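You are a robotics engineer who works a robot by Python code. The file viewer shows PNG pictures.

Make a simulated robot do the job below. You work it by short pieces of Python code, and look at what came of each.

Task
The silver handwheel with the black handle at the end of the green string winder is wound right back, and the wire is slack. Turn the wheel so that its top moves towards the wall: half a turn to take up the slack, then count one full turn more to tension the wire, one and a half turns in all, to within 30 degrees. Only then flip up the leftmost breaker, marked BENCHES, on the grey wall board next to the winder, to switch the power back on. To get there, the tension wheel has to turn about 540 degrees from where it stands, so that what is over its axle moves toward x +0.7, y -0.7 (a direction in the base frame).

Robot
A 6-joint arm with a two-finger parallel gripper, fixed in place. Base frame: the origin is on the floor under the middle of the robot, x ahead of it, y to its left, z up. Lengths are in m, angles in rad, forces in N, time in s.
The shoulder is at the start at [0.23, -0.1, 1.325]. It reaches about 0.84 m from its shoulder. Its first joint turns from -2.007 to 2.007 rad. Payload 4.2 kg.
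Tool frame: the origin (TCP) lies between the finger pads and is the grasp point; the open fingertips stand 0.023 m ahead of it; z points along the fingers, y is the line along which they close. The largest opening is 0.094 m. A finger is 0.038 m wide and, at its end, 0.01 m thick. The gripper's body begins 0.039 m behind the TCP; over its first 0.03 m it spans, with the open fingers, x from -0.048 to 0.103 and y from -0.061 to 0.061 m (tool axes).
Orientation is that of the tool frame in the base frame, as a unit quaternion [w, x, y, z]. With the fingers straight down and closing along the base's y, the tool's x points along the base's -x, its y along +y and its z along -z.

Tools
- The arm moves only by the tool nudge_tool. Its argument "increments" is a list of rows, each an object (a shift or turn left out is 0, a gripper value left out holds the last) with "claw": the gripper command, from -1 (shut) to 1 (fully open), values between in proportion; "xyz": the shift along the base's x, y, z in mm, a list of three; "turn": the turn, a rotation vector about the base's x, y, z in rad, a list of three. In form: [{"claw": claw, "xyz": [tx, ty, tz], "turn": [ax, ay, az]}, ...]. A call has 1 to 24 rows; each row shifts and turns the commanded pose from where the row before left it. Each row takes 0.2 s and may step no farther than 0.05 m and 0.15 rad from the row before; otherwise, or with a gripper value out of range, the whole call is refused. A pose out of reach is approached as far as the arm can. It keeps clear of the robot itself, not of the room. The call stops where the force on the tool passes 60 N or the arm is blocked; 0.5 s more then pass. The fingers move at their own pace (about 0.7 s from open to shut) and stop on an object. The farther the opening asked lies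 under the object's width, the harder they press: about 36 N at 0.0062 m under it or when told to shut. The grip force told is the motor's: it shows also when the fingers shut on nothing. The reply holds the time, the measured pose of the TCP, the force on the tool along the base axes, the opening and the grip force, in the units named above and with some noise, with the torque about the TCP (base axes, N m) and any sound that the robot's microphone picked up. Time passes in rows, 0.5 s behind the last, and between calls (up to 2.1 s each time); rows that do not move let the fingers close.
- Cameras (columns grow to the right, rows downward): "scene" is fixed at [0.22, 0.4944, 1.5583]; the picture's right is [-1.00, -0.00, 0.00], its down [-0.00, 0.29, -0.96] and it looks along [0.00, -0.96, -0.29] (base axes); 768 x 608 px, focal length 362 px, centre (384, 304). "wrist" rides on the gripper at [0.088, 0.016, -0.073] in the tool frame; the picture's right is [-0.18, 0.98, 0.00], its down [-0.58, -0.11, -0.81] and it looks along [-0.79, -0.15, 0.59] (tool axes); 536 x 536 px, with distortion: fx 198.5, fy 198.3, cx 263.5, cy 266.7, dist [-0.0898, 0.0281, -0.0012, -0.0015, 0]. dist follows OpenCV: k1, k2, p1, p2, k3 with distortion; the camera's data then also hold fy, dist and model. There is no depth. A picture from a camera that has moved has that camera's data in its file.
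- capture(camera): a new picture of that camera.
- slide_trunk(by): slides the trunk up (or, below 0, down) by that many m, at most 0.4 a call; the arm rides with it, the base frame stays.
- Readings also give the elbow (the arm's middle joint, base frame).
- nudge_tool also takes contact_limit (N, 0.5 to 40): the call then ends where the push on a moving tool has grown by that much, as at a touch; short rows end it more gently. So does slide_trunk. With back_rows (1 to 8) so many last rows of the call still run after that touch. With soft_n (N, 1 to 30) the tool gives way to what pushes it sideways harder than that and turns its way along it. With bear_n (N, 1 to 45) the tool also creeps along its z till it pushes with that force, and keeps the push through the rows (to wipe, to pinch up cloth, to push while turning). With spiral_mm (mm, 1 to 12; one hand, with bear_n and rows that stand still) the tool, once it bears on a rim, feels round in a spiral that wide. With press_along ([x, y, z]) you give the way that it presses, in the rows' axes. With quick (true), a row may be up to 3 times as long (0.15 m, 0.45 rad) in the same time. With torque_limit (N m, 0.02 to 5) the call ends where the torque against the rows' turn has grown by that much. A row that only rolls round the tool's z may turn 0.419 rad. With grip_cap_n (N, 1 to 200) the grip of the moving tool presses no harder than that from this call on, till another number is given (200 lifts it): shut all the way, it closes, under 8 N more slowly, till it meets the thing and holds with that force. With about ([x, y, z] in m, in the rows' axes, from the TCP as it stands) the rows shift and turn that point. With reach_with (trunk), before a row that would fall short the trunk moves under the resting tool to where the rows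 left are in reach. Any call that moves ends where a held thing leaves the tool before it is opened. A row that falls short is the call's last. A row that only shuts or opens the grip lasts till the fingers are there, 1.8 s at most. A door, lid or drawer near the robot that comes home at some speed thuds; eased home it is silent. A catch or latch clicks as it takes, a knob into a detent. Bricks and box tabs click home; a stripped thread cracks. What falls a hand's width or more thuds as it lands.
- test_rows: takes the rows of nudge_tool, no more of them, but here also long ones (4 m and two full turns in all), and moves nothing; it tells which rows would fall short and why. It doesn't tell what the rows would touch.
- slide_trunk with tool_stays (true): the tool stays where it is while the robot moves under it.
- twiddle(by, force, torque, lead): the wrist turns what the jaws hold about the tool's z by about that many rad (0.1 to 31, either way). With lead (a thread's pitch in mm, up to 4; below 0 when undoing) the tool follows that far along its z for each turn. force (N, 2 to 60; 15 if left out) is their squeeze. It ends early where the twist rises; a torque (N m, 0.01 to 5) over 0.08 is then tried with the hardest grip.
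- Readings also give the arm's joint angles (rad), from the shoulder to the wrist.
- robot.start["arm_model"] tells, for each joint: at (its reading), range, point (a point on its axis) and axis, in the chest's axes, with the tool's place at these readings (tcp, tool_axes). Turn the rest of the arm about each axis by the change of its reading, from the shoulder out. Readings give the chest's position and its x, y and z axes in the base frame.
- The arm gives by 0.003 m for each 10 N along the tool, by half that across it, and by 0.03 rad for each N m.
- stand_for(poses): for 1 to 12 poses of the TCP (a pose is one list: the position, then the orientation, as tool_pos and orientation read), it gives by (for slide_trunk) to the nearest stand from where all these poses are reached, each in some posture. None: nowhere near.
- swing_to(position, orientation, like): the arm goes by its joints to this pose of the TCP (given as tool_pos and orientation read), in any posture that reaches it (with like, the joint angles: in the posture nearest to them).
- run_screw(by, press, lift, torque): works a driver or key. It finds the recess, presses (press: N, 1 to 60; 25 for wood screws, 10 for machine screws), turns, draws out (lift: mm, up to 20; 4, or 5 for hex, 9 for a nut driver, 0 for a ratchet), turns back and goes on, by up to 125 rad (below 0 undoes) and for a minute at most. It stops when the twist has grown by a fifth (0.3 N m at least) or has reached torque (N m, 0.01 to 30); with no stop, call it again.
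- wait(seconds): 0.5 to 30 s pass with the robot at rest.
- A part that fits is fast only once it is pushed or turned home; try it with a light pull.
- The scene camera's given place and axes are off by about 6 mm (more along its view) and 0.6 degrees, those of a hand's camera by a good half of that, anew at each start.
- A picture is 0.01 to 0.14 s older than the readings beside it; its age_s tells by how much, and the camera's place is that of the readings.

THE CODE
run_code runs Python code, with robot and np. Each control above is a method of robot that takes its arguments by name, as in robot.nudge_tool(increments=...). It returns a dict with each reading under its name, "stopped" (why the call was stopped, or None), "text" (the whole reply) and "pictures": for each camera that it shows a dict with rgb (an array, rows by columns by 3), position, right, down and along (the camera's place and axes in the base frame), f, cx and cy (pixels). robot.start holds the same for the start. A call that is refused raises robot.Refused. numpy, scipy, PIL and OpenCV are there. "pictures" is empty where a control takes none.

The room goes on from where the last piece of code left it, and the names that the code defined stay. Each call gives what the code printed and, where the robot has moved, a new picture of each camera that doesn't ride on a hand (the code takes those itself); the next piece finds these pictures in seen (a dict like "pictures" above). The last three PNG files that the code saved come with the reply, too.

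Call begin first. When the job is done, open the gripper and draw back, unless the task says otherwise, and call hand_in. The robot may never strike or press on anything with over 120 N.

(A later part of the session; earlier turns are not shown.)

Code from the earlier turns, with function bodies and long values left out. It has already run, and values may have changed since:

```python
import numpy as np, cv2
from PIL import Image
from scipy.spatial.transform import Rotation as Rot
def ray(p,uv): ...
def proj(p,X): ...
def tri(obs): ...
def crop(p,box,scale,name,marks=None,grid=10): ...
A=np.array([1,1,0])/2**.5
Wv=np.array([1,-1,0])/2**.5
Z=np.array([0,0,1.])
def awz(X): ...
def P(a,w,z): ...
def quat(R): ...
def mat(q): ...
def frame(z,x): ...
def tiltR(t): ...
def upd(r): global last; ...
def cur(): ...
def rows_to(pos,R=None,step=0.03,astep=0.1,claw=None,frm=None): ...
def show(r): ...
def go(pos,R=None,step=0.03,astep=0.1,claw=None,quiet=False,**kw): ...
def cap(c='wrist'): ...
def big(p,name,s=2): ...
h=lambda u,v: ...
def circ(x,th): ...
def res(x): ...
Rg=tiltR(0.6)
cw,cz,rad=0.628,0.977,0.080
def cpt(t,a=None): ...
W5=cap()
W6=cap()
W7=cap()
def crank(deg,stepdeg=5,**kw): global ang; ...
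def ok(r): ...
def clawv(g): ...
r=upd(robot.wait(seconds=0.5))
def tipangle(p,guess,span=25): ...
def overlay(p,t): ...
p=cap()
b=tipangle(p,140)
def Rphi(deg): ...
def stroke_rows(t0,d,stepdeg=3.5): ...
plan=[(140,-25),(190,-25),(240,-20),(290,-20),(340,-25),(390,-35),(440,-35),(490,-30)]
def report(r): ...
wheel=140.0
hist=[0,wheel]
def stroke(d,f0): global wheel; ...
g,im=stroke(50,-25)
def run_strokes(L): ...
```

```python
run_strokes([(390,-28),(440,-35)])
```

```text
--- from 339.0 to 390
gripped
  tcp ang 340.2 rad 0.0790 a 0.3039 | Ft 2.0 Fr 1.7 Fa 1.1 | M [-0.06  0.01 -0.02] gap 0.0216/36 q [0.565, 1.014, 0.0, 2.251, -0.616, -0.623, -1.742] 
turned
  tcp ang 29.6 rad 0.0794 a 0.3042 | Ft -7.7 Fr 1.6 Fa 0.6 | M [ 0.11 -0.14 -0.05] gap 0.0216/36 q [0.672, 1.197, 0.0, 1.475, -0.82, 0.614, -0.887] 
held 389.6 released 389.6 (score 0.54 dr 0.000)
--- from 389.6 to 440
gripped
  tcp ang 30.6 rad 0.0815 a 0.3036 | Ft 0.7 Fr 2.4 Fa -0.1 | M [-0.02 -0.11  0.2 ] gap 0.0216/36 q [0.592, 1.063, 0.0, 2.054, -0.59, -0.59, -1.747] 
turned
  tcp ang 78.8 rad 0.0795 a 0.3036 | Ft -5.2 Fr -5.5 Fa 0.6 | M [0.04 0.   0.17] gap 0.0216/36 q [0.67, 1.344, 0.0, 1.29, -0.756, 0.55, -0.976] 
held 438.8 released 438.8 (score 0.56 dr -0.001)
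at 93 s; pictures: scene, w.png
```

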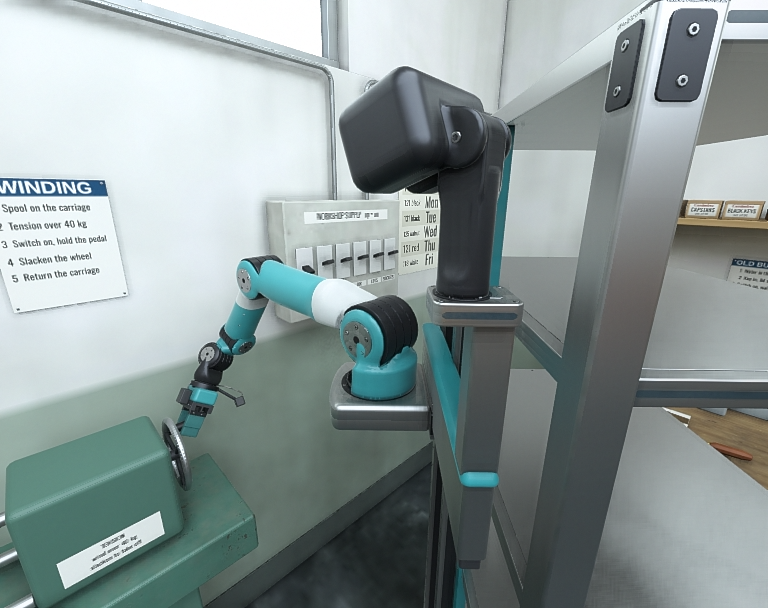

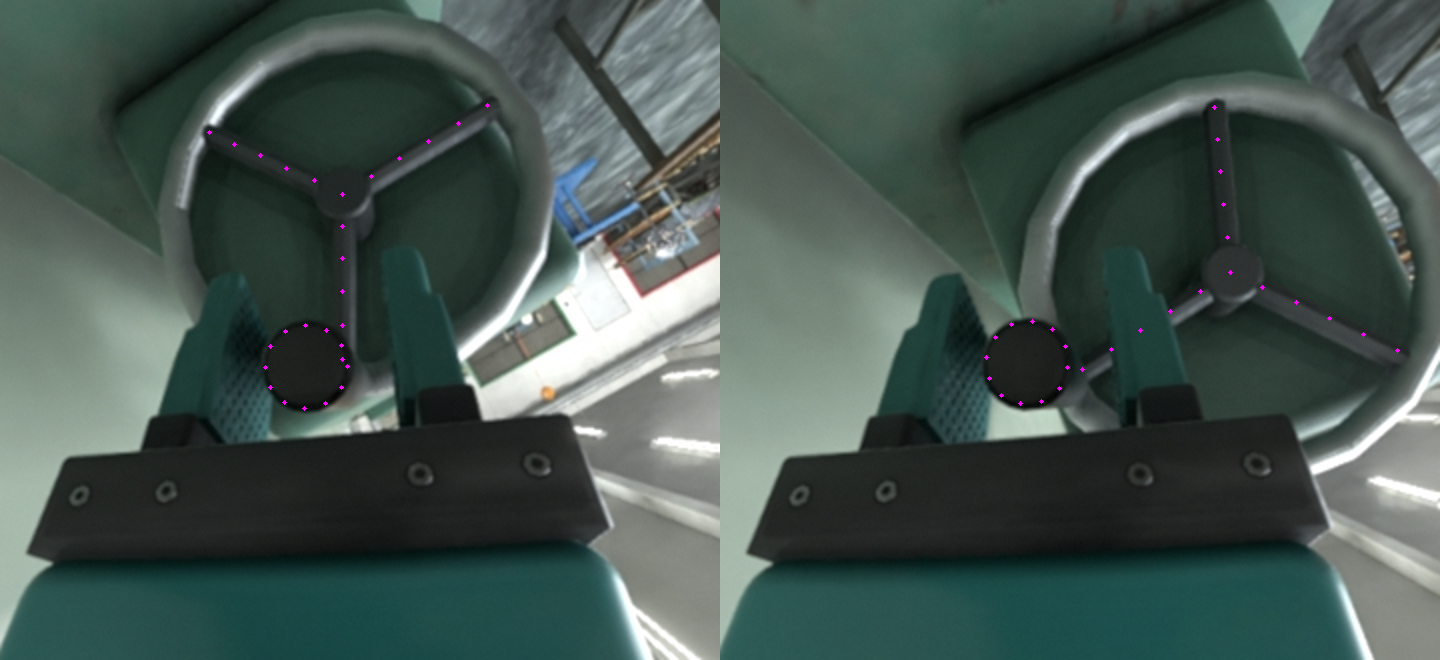

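```python
run_strokes([(490,-35),(541,-30)]); print(hist)
```

```text
--- from 438.8 to 490
gripped
  tcp ang 79.2 rad 0.0826 a 0.3041 | Ft -0.3 Fr 5.5 Fa 1.6 | M [-0.   -0.04 -0.03] gap 0.0216/36 q [0.607, 1.237, 0.0, 1.817, -0.579, -0.531, -1.726] 
turned
  tcp ang 129.3 rad 0.0790 a 0.3039 | Ft -3.6 Fr -4.0 Fa -0.2 | M [-0.   -0.27  0.03] gap 0.0215/36 q [0.66, 1.492, 0.0, 1.215, -0.724, 0.499, -1.021] 
held 488.3 released 488.8 (score 0.53 dr -0.001)
--- from 488.8 to 541
gripped
  tcp ang 129.1 rad 0.0803 a 0.3022 | Ft -2.4 Fr 2.2 Fa 0.4 | M [ 0.03 -0.04  0.01] gap 0.0221/36 q [0.609, 1.4, 0.0, 1.705, -0.583, -0.499, -1.702] 
turned
  tcp ang 181.2 rad 0.0808 a 0.3036 | Ft -0.1 Fr -3.7 Fa -2.3 | M [-0.5  -0.02 -0.13] gap 0.0221/36 q [0.649, 1.52, 0.0, 1.37, -0.714, 0.424, -1.072] 
held 540.7 released 540.7 (score 0.53 dr 0.000)
[0, 140.0, 189.26797804204114, 238.27932974597283, 288.8666198832586, 338.9885597769387, 389.5659723405158, 438.8313987132173, 488.79451298311, 540.7053026821354]
at 112 s; pictures: scene, w.png
```

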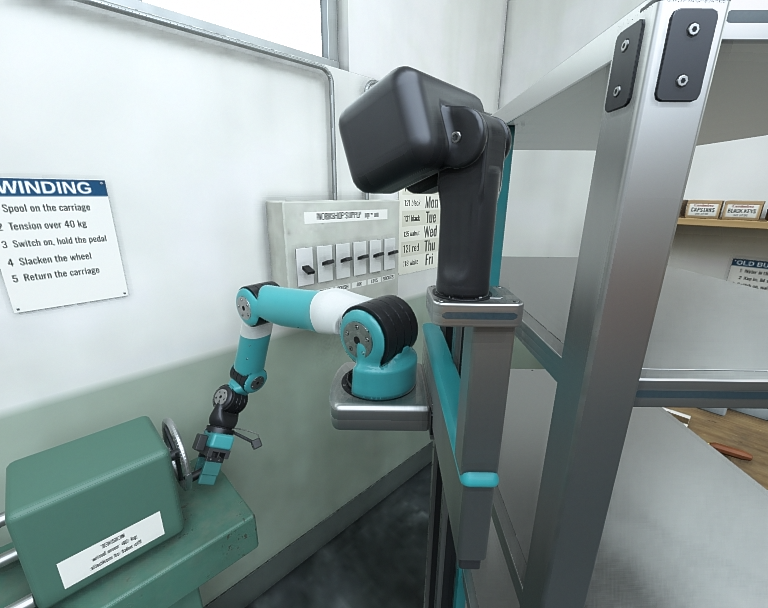

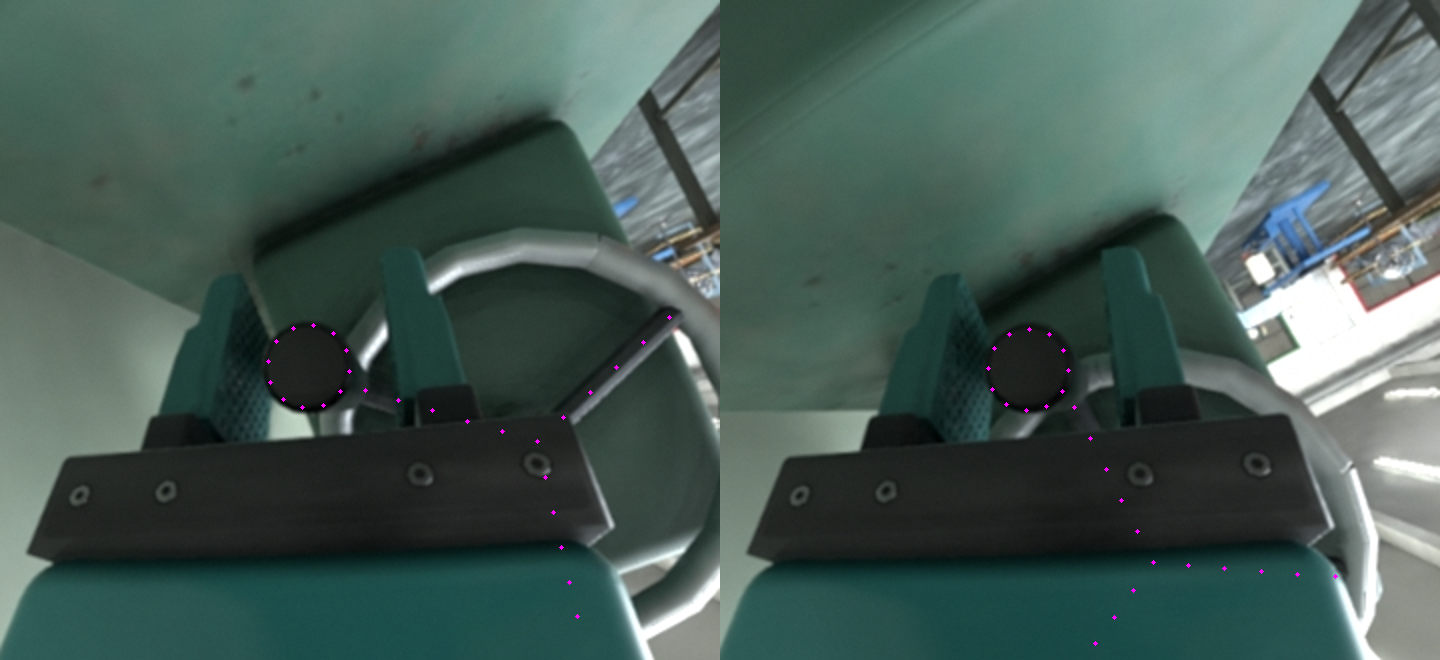

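```python
p0,R0=cur()
r=go(p0-0.07*R0[:,2],R0,step=0.01,contact_limit=8)
assert not r['stopped']
r=go(P(0.21,0.62,1.09),tiltR(0.25),claw=1)
robot.wait(seconds=1)
p=cap();b=tipangle(p,540,30);print(b[:3])
crop(p,(120,60,420,330),3,'w.png',marks=np.vstack([b[3],overlay(p,b[1])]),grid=0)
S1=cap('scene')
o,d=ray(S1,(310,271))
for w in (0.78,0.80,0.82): print(awz(o+d*(w-o@Wv)/(d@Wv)))
def wallR(t): # fingers toward the wall, tipped down by t, camera underneath
    return frame(Wv*np.cos(t)-Z*np.sin(t),-Z*np.cos(t)-Wv*np.sin(t))
for pos,t in [(P(0.0,0.63,1.28),0.6),(P(-0.06,0.66,1.28),0.5),(P(-0.06,0.70,1.25),0.0),(P(-0.06,0.78,1.25),0.0)]:
    print(awz(pos),t,robot.test_rows(increments=rows_to(pos,wallR(t),step=0.04,astep=0.14))['text'])
```

```text
t 115.2 awz [0.2643 0.6486 0.9496] F(awz) [-0.1  0.2  0.8] M [ 0.01 -0.01 -0.01] gap 0.04 0.0 stopped None
  q [0.74, 1.395, 0.0, 1.443, -0.731, 0.525, -1.1] elbow [0.1065 0.5842 1.3504] trunk [-0.921, 0.069]
  >> joints allow a turn about the tool's z of: [4.014, -1.92]
t 116.9 awz [0.2087 0.6185 1.0894] F(awz) [ 0.3  0.1 -0.3] M [-0.01 -0.01  0.03] gap 0.0942 0.1 stopped None
  q [0.648, 0.784, 0.0, 2.087, -0.253, 0.223, -1.365] elbow [0.1285 0.5037 1.5464] trunk [-0.921, 0.069]
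  >> joints allow a turn about the tool's z of: [4.363, -1.571]
(np.float32(0.46521375), np.float64(540.5), -0.001)
[-0.1278  0.78    1.3216]
[-0.1408  0.8     1.3168]
[-0.1538  0.82    1.3119]
[-0.    0.63  1.28] 0.6 every row is in reach
[-0.06  0.66  1.28] 0.5 every row is in reach
[-0.06  0.7   1.25] 0.0 would fall short: row 13, 14 (row 13: joint 4 at its end (1 is at the shoulder); short by 0.021 m and 0.14 rad; another posture of the arm reaches the last pose; with reach_with the robot looks for a place from which the rows are in reach)
[-0.06  0.78  1.25] 0.0 every row is in reach
at 118 s; pictures: scene, w.png
```

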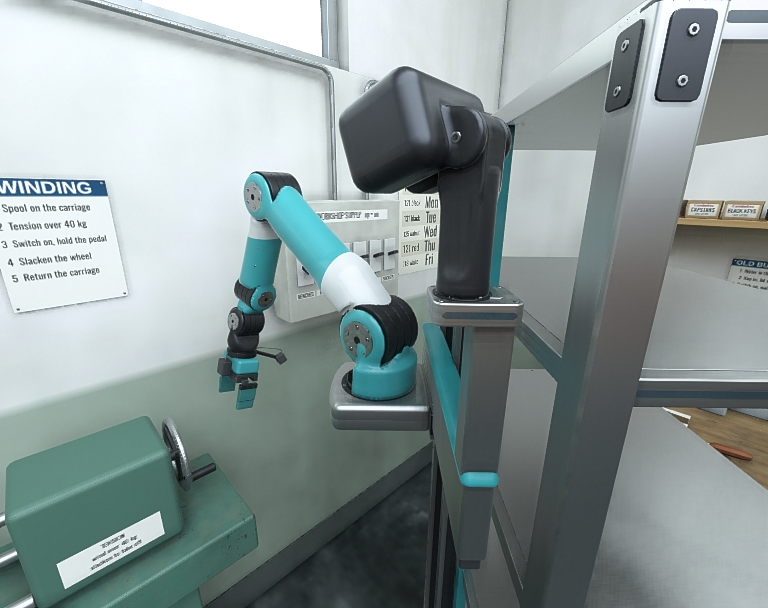

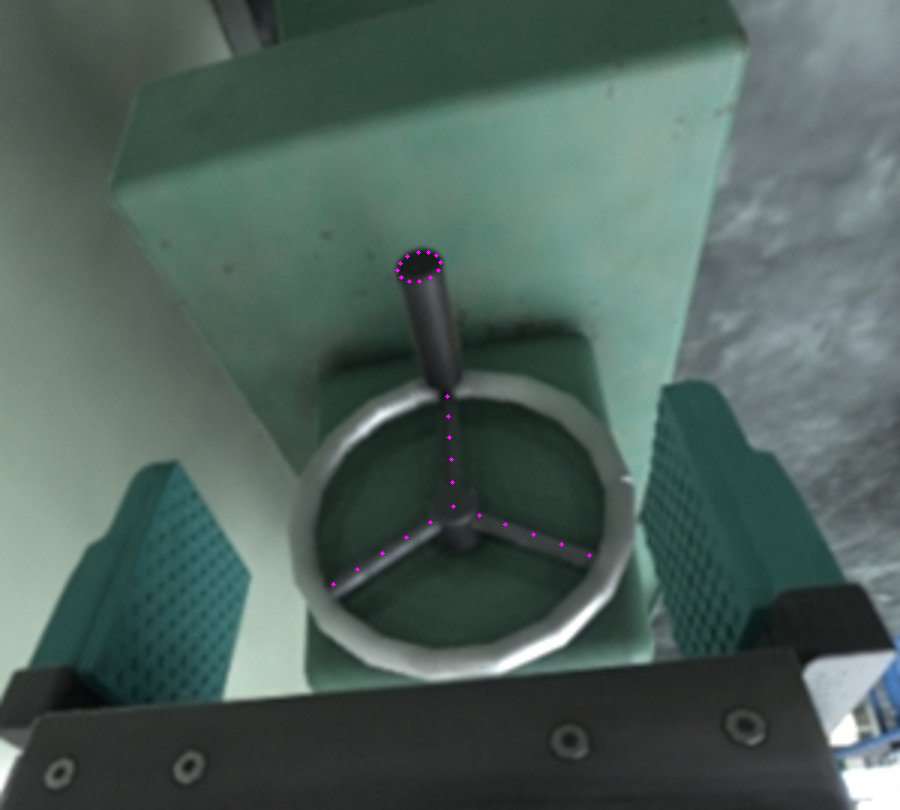

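```python
r=go(P(-0.03,0.64,1.33),wallR(0.7));robot.wait(seconds=0.5);B1=cap();big(B1,'b1.png')
print(robot.test_rows(increments=rows_to(P(-0.17,0.66,1.33),wallR(0.6)))['text'])
r=go(P(-0.17,0.66,1.33),wallR(0.6),contact_limit=10);robot.wait(seconds=0.5);B2=cap();big(B2,'b2.png')
```

```text
t 121.7 awz [-0.0303  0.6424  1.3309] F(awz) [-0.1 -0.2 -0.6] M [-0.02 -0.01 -0.01] gap 0.0942 0.0 stopped None
  q [1.307, 0.143, 0.0, 2.351, -0.396, -0.134, -0.415] elbow [0.0484 0.3061 1.6656] trunk [-0.921, 0.069]
  >> joints allow a turn about the tool's z of: [3.316, -2.443]
every row is in reach
t 128.3 awz [-0.1696  0.6594  1.3301] F(awz) [-0.4  0.4  0.3] M [-0.04 -0.01  0.04] gap 0.0942 0.1 stopped None
  q [1.669, 0.394, 0.0, 2.075, -0.695, -0.066, -0.651] elbow [-0.0345  0.3396  1.6342] trunk [-0.921, 0.069]
  >> joints allow a turn about the tool's z of: [3.665, -2.269]
at 129 s; pictures: scene, b1.png, b2.png
```

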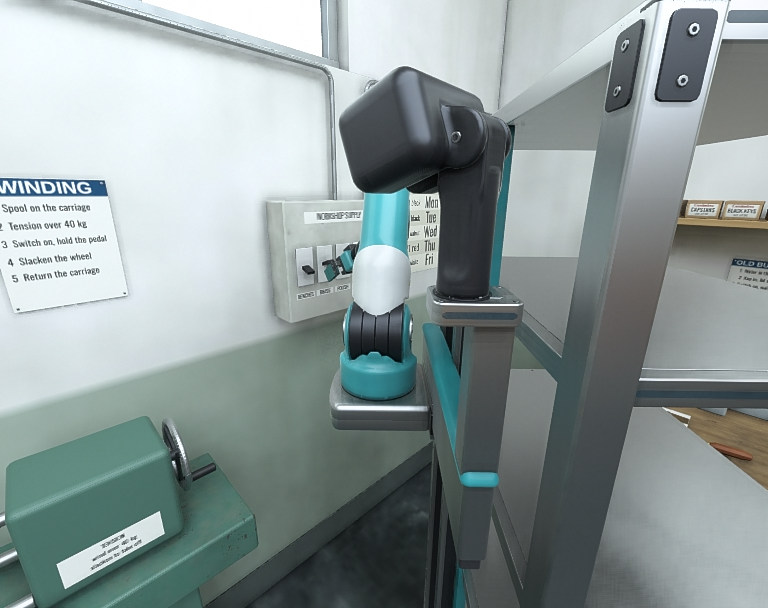

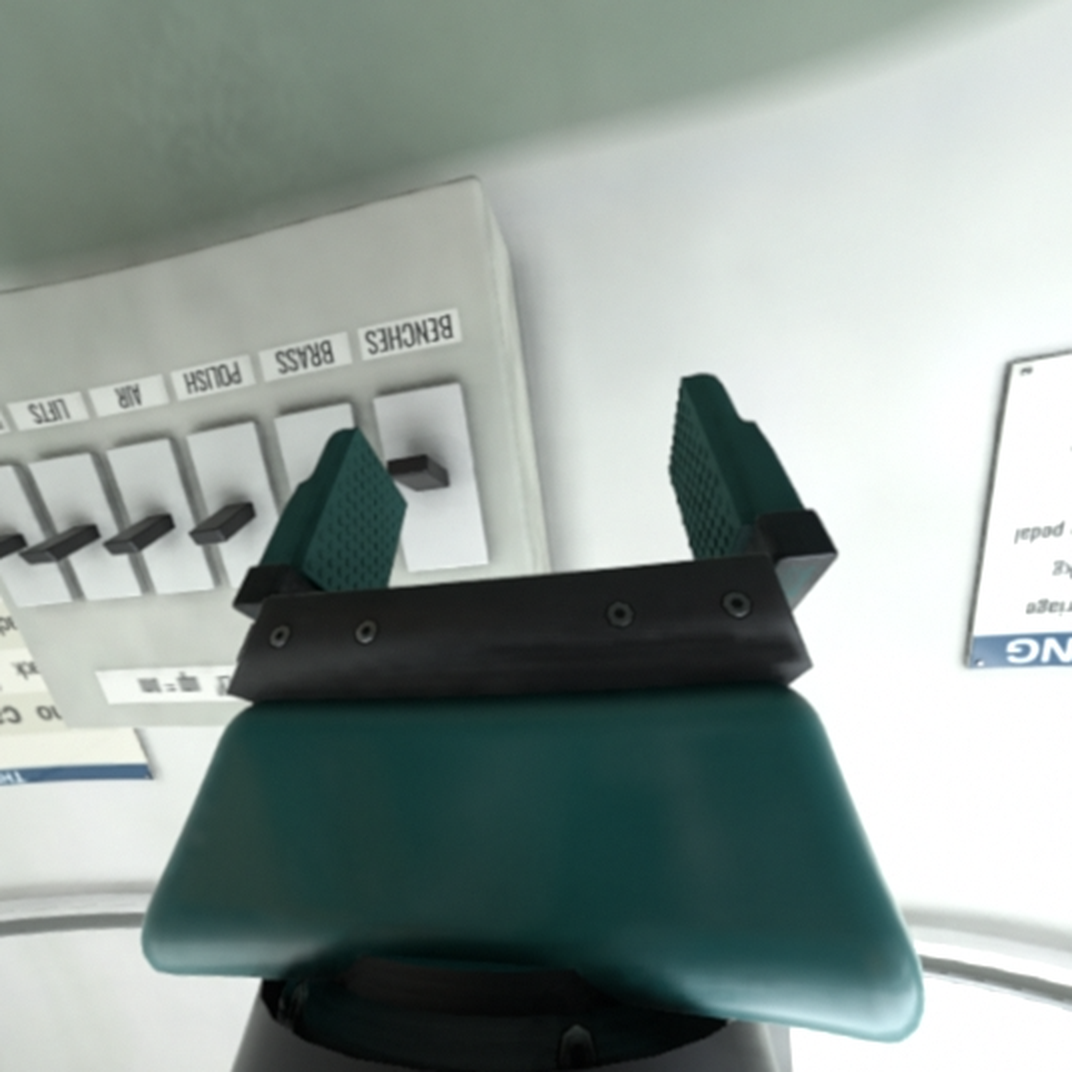

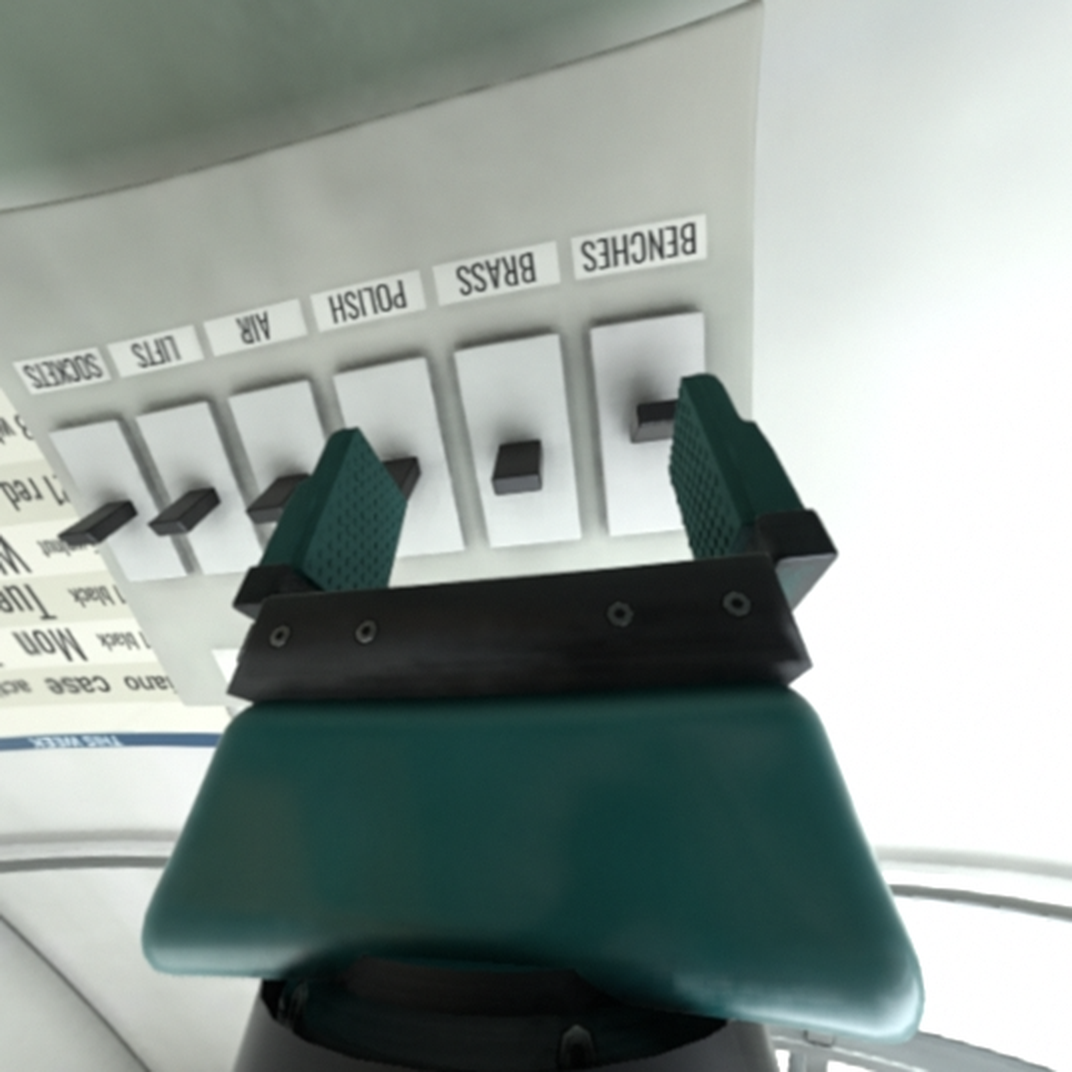

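```python
for n,a,b in [('plate bl',(459,382),(702,312)),('plate br',(375,398),(591,327)),('plate tr',(407,570),(609,535))]:
    X,e=tri([(B1,h(*a)),(B2,h(*b))]);print(n,awz(X),np.round(e,4))
r=go(P(-0.135,0.68,1.37),wallR(0.7),contact_limit=10);robot.wait(seconds=0.5);B3=cap()
r=go(P(-0.085,0.70,1.335),wallR(0.45),contact_limit=10);robot.wait(seconds=0.5);B4=cap()
big(B3,'b3.png');big(B4,'b4.png')
```

```text
plate bl [-0.0838  0.7844  1.2666] [0.0008 0.0008]
plate br [-0.1421  0.7853  1.266 ] [0.0002 0.0002]
plate tr [-0.1433  0.7814  1.3845] [0.0005 0.0005]
t 131.4 awz [-0.1346  0.6797  1.3691] F(awz) [-0.1 -0.1  0. ] M [ 0.04  0.04 -0.01] gap 0.0942 0.1 stopped None
  q [1.524, 0.286, 0.0, 2.002, -0.552, 0.113, -0.463] elbow [-1.3000e-03  3.3410e-01  1.6491e+00] trunk [-0.921, 0.069]
  >> joints allow a turn about the tool's z of: [3.316, -2.443]
t 135.0 awz [-0.0849  0.6989  1.3349] F(awz) [-0.8  0.2  0.1] M [-0.04 -0.03  0.01] gap 0.0942 0.0 stopped None
  q [1.429, 0.361, 0.0, 2.197, -0.618, -0.367, -0.564] elbow [-0.0028  0.3563  1.6413] trunk [-0.921, 0.069]
  >> joints allow a turn about the tool's z of: [3.491, -2.443]
at 135 s; pictures: scene, b3.png, b4.png
```

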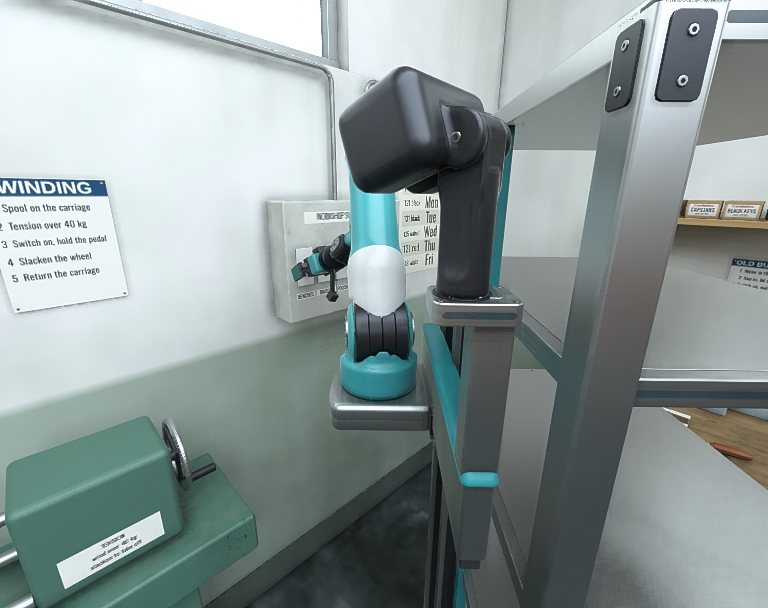

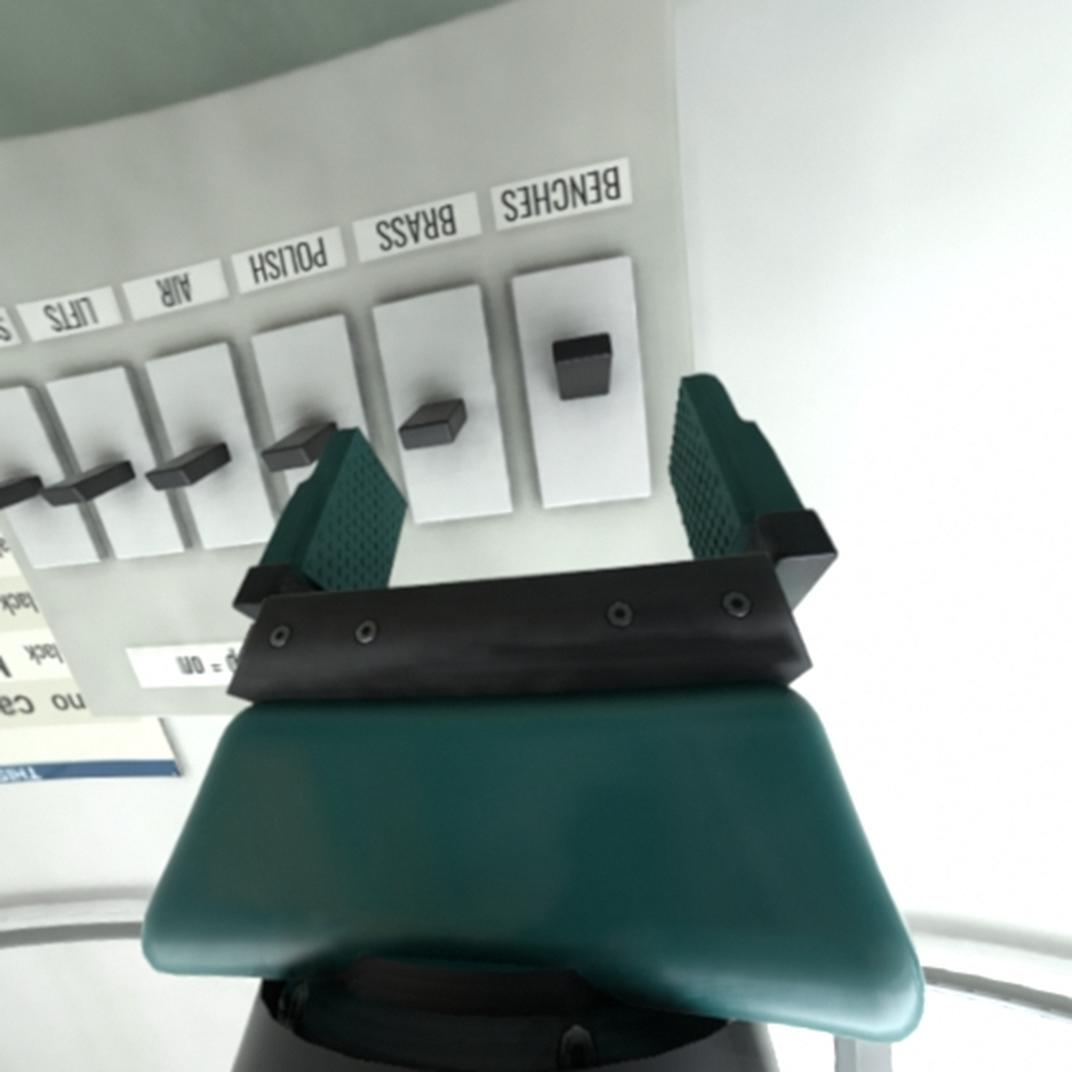

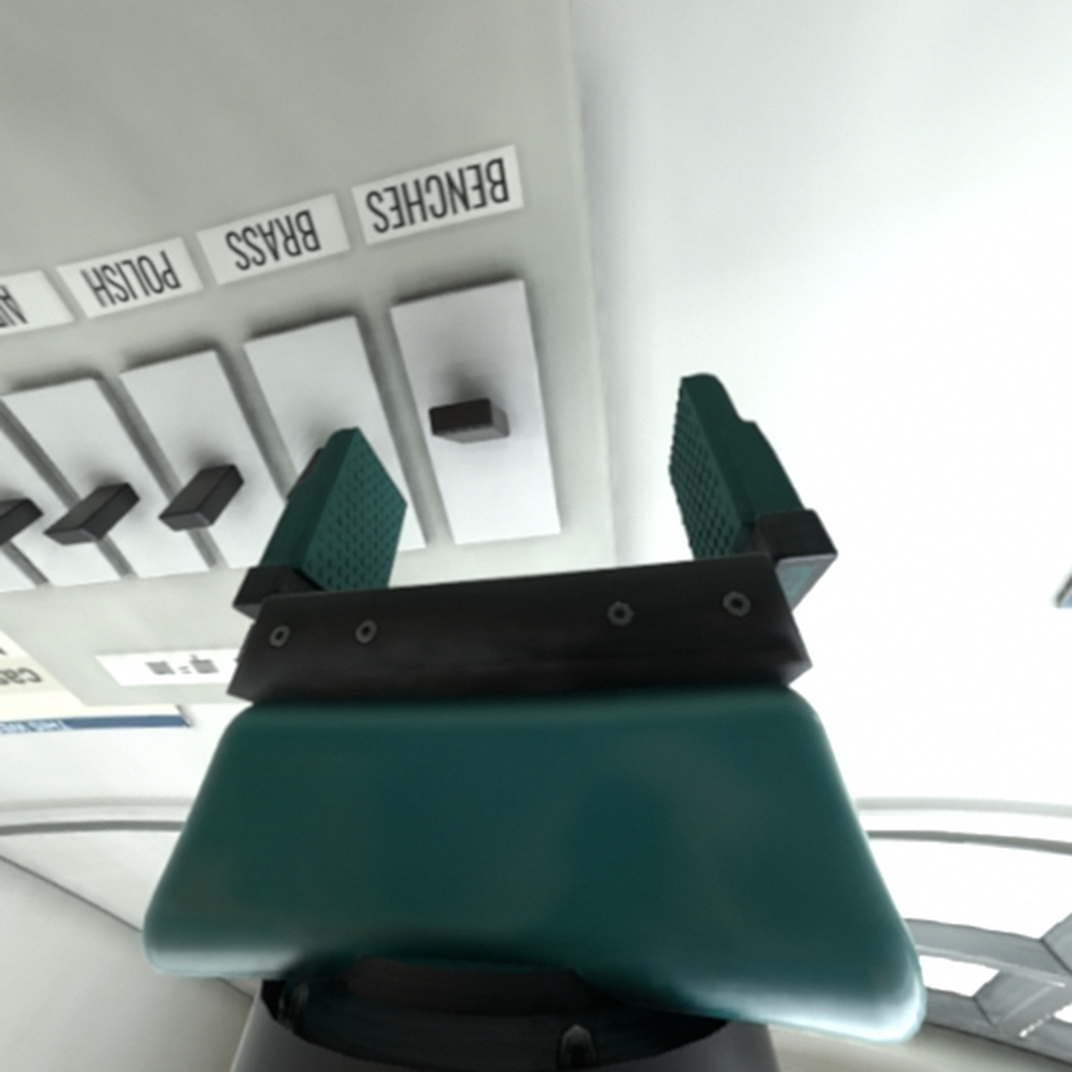

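```python
for n,obs in {
'tip low +a':[(B3,(609,334)),(B4,(489,399)),(B1,(414,457))],
'tip low -a':[(B3,(553,342)),(B4,(430,408)),(B2,(639,404))],
'tip up +a':[(B3,(611,352)),(B4,(492,424)),(B1,(417,472))],
'tip up -a':[(B3,(554,361)),(B4,(433,432)),(B2,(640,423))],
'root up +a':[(B3,(608,394)),(B4,(510,435)),(B1,(448,486))],
'brass tip up +a':[(B2,(541,489)),(B3,(451,441))],
'brass tip low +a':[(B2,(541,471)),(B3,(448,421))],
'brass root low +a':[(B2,(540,440)),(B3,(462,400))],
'plate bl':[(B1,(459,382)),(B2,(702,312)),(B3,(629,256)),(B4,(523,280))],
'plate tl':[(B1,(488,564)),(B3,(649,496)),(B4,(560,533))],
}.items():
    X,e=tri([(p,h(*uv)) for p,uv in obs]);print(n,awz(X),np.round(e,4))
for t in (0,0.15,0.3):
    rows=rows_to(P(-0.113,0.72,1.27),wallR(t),step=0.03,astep=0.1)
    rows+=[{'xyz':list(map(float,Wv*25))}]+[{'xyz':[0,0,20.]}]*3
    print(t,robot.test_rows(increments=rows)['text'])
```

```text
tip low +a [-0.1017  0.743   1.3088] [0.0029 0.0034 0.0035]
tip low -a [-0.1248  0.7537  1.3082] [0.0008 0.0009 0.0002]
tip up +a [-0.1017  0.7413  1.317 ] [0.0022 0.0027 0.0028]
tip up -a [-0.1254  0.7507  1.317 ] [0.0005 0.0006 0.0001]
root up +a [-0.1011  0.7826  1.3306] [0.0017 0.0009 0.0015]
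brass tip up +a [-0.1782  0.7539  1.3446] [0. 0.]
brass tip low +a [-0.1771  0.7525  1.3351] [0.0005 0.0005]
brass root low +a [-0.1783  0.7877  1.3228] [0. 0.]
plate bl [-0.0833  0.7853  1.2669] [0.0014 0.0005 0.0012 0.0002]
plate tl [-0.0843  0.7847  1.3871] [0.0008 0.0011 0.0006]
0 every row is in reach
0.15 every row is in reach
0.3 every row is in reach
at 135 s; pictures: scene
```

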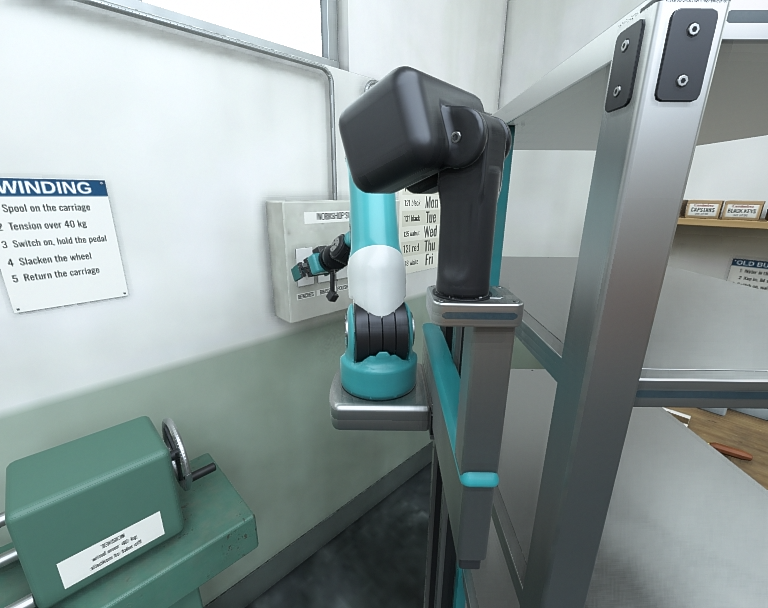

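```python
Rb=wallR(0.08); ab=-0.113
r=upd(robot.nudge_tool(increments=[{'claw':-1}],grip_cap_n=15))
r=go(P(ab,0.712,1.272),Rb,step=0.015,astep=0.06,contact_limit=8)
assert not r['stopped']
r=go(P(ab,0.743,1.275),Rb,step=0.005,contact_limit=5)
r=upd(robot.wait(seconds=0.5));show(r)
B5=cap();big(B5,'w.png');crop(cap('scene'),(255,210,375,330),7,'s.png',grid=20);
```

```text
t 143.5 awz [-0.1105  0.7128  1.272 ] F(awz) [ 0.6 -0.1 -0.7] M [ 0.03  0.03 -0.01] gap 0.0 20.9 stopped None
  q [1.581, 0.836, 0.0, 2.159, -1.319, -0.744, -1.295] elbow [-0.1099  0.4344  1.5322] trunk [-0.921, 0.069]
  >> joints allow a turn about the tool's z of: [4.189, -1.571]
t 145.3 awz [-0.1138  0.743   1.2766] F(awz) [0.4 0.3 0.3] M [0.   0.   0.01] gap 0.0 21.1 stopped None
  q [1.522, 0.836, 0.0, 2.049, -1.201, -0.766, -1.126] elbow [-0.0998  0.4443  1.5321] trunk [-0.921, 0.069]
  >> joints allow a turn about the tool's z of: [4.014, -1.745]
t 145.8 awz [-0.114   0.7427  1.2764] F(awz) [ 0.2 -0.2  0. ] M [-0.    0.01  0.  ] gap 0.0 20.9 stopped None
  q [1.522, 0.834, 0.0, 2.051, -1.201, -0.766, -1.127] elbow [-0.0978  0.4422  1.531 ] trunk [-0.921, 0.069]
  >> mean force: [-0.01, 0.05, 0.28]
at 146 s; pictures: scene, w.png, s.png
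```

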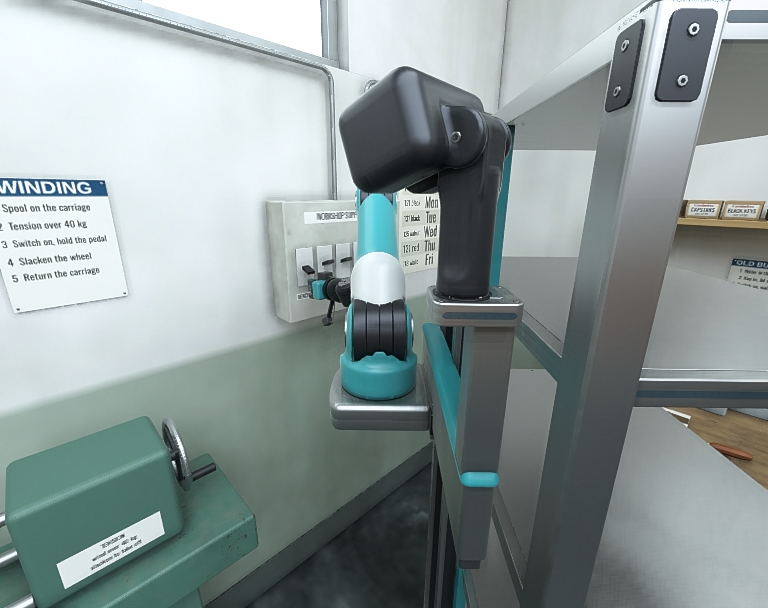

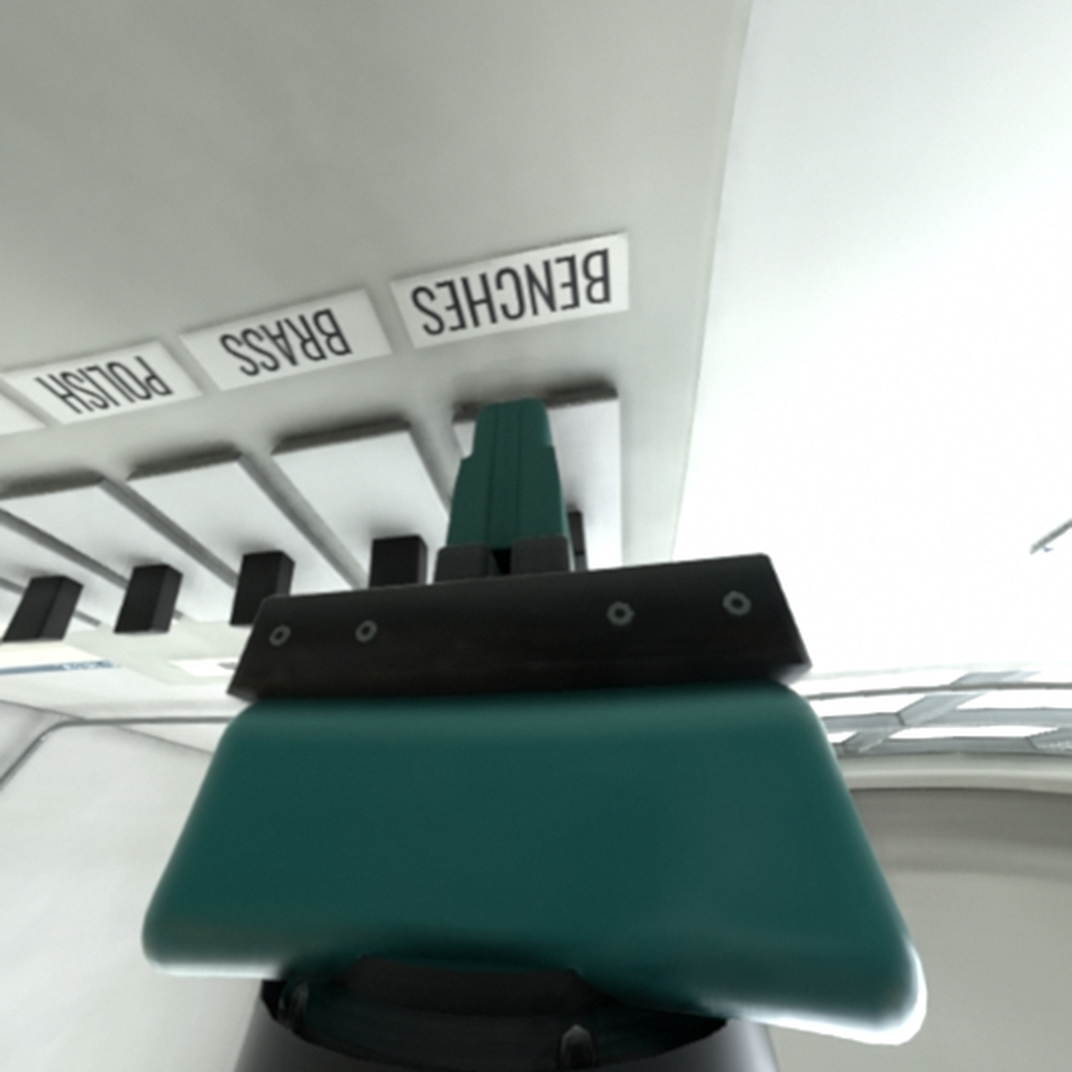

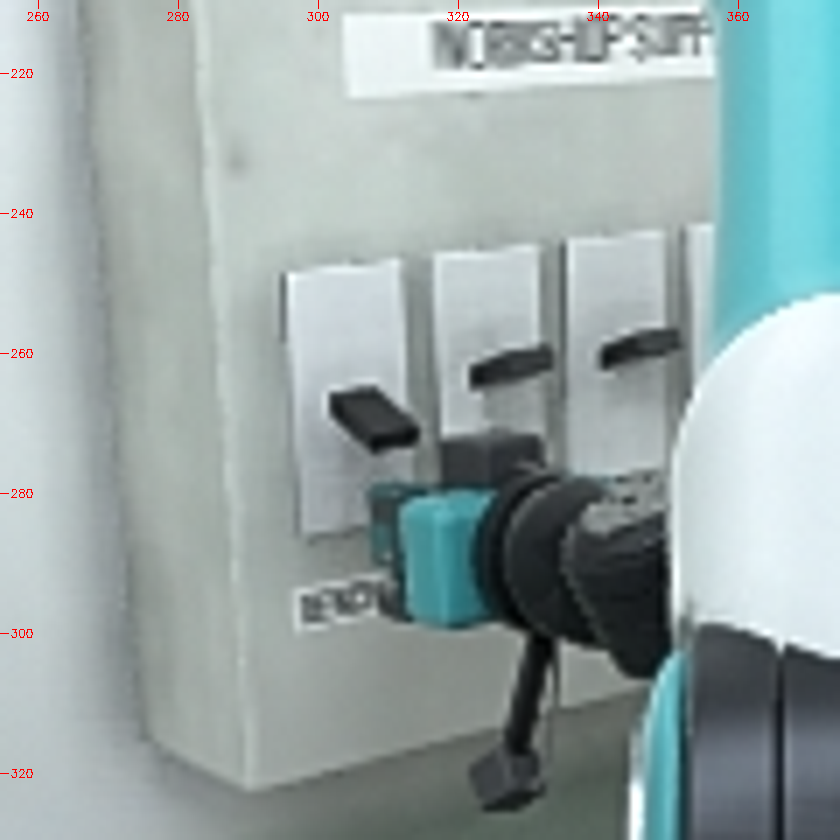

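```python
r=go(P(ab,0.743,1.311),Rb,step=0.003,contact_limit=15)
B6=cap();big(B6,'w.png');crop(cap('scene'),(255,210,375,330),7,'s.png',grid=20);
```

```text
t 148.7 awz [-0.1121  0.7418  1.3107] F(awz) [ 0.5  0.5 -0.3] M [-0.01  0.08 -0.03] gap 0.0 21.0 stopped None
  q [1.511, 0.723, 0.0, 2.07, -1.108, -0.744, -1.002] elbow [-0.0798  0.4243  1.5632] trunk [-0.921, 0.069]
  >> joints allow a turn about the tool's z of: [4.014, -1.92]
at 149 s; pictures: scene, w.png, s.png
```

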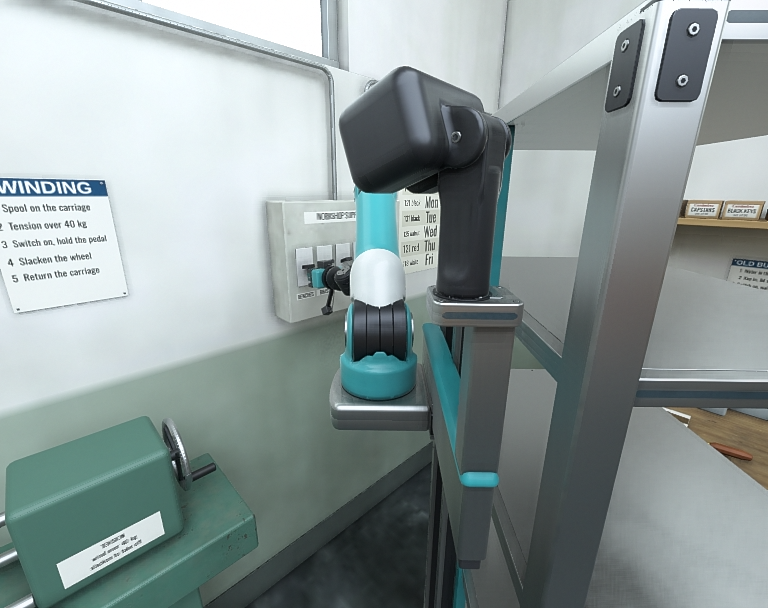

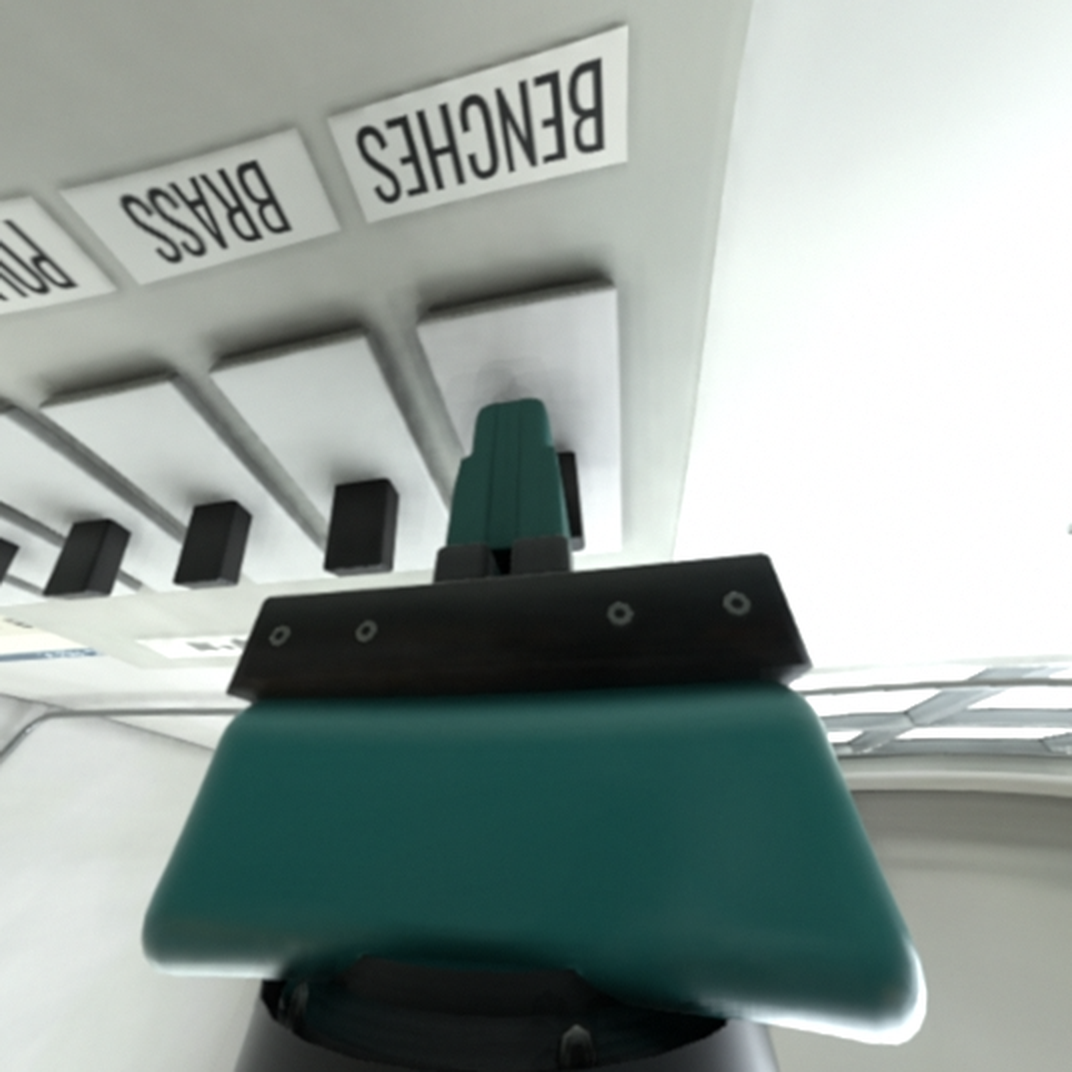

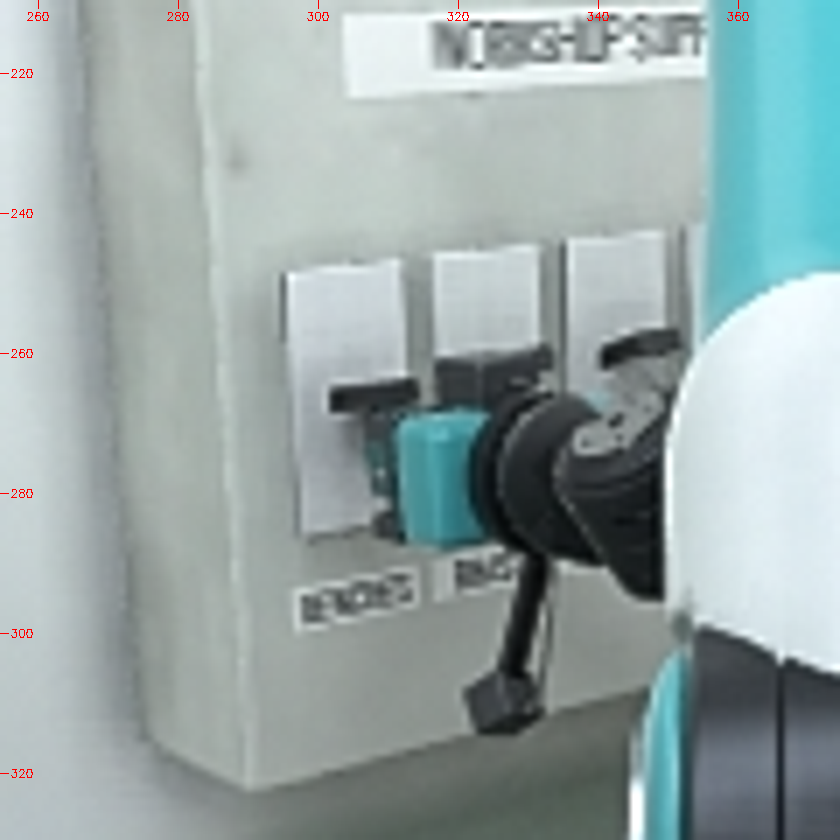

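```python
for k in range(5):
    r=upd(robot.nudge_tool(increments=[{'xyz':[0,0,1.]},{'xyz':[0,0,1.]},{},{},{}],contact_limit=5));show(r)
    if r['stopped'] or r['force'][2]<-4: break
B7=cap();big(B7,'w.png');crop(cap('scene'),(255,210,375,330),7,'s.png',grid=20);
```

```text
t 150.0 awz [-0.1146  0.7433  1.3114] F(awz) [ 0.2 -0.1 -0.8] M [-0.01 -0.03  0.  ] gap 0.0 21.0 stopped None
  q [1.511, 0.721, 0.0, 2.068, -1.105, -0.744, -0.995] elbow [-0.0798  0.4243  1.5632] trunk [-0.921, 0.069]
  >> mean force: [0.07, 0.05, 0.4]
  >> joints allow a turn about the tool's z of: [4.014, -1.92]
  >> heard: click
t 151.2 awz [-0.1151  0.7437  1.3126] F(awz) [-0.4  0.2 -0.9] M [0.01 0.01 0.02] gap 0.0 21.1 stopped None
  q [1.511, 0.716, 0.0, 2.068, -1.098, -0.74, -0.988] elbow [-0.0786  0.4234  1.5655] trunk [-0.921, 0.069]
  >> mean force: [-0.04, 0.24, -1.05]
  >> joints allow a turn about the tool's z of: [3.84, -1.92]
t 152.3 awz [-0.1151  0.7437  1.3127] F(awz) [ 0.9 -1.3 -1.1] M [ 0.03 -0.    0.  ] gap 0.0 21.5 stopped stopped in row 3: the force on the tool changed by as much as was asked; the commanded pose now lies on the row's line, as far along as the tool got
  q [1.51, 0.712, 0.0, 2.068, -1.091, -0.737, -0.981] elbow [-0.0781  0.4241  1.5648] trunk [-0.921, 0.069]
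  >> joints allow a turn about the tool's z of: [3.84, -1.92]
  >> stopped in row 3: the force on the tool changed by as much as was asked; the commanded pose now lies on the row's line, as far along as the tool got
at 152 s; pictures: scene, w.png, s.png
```

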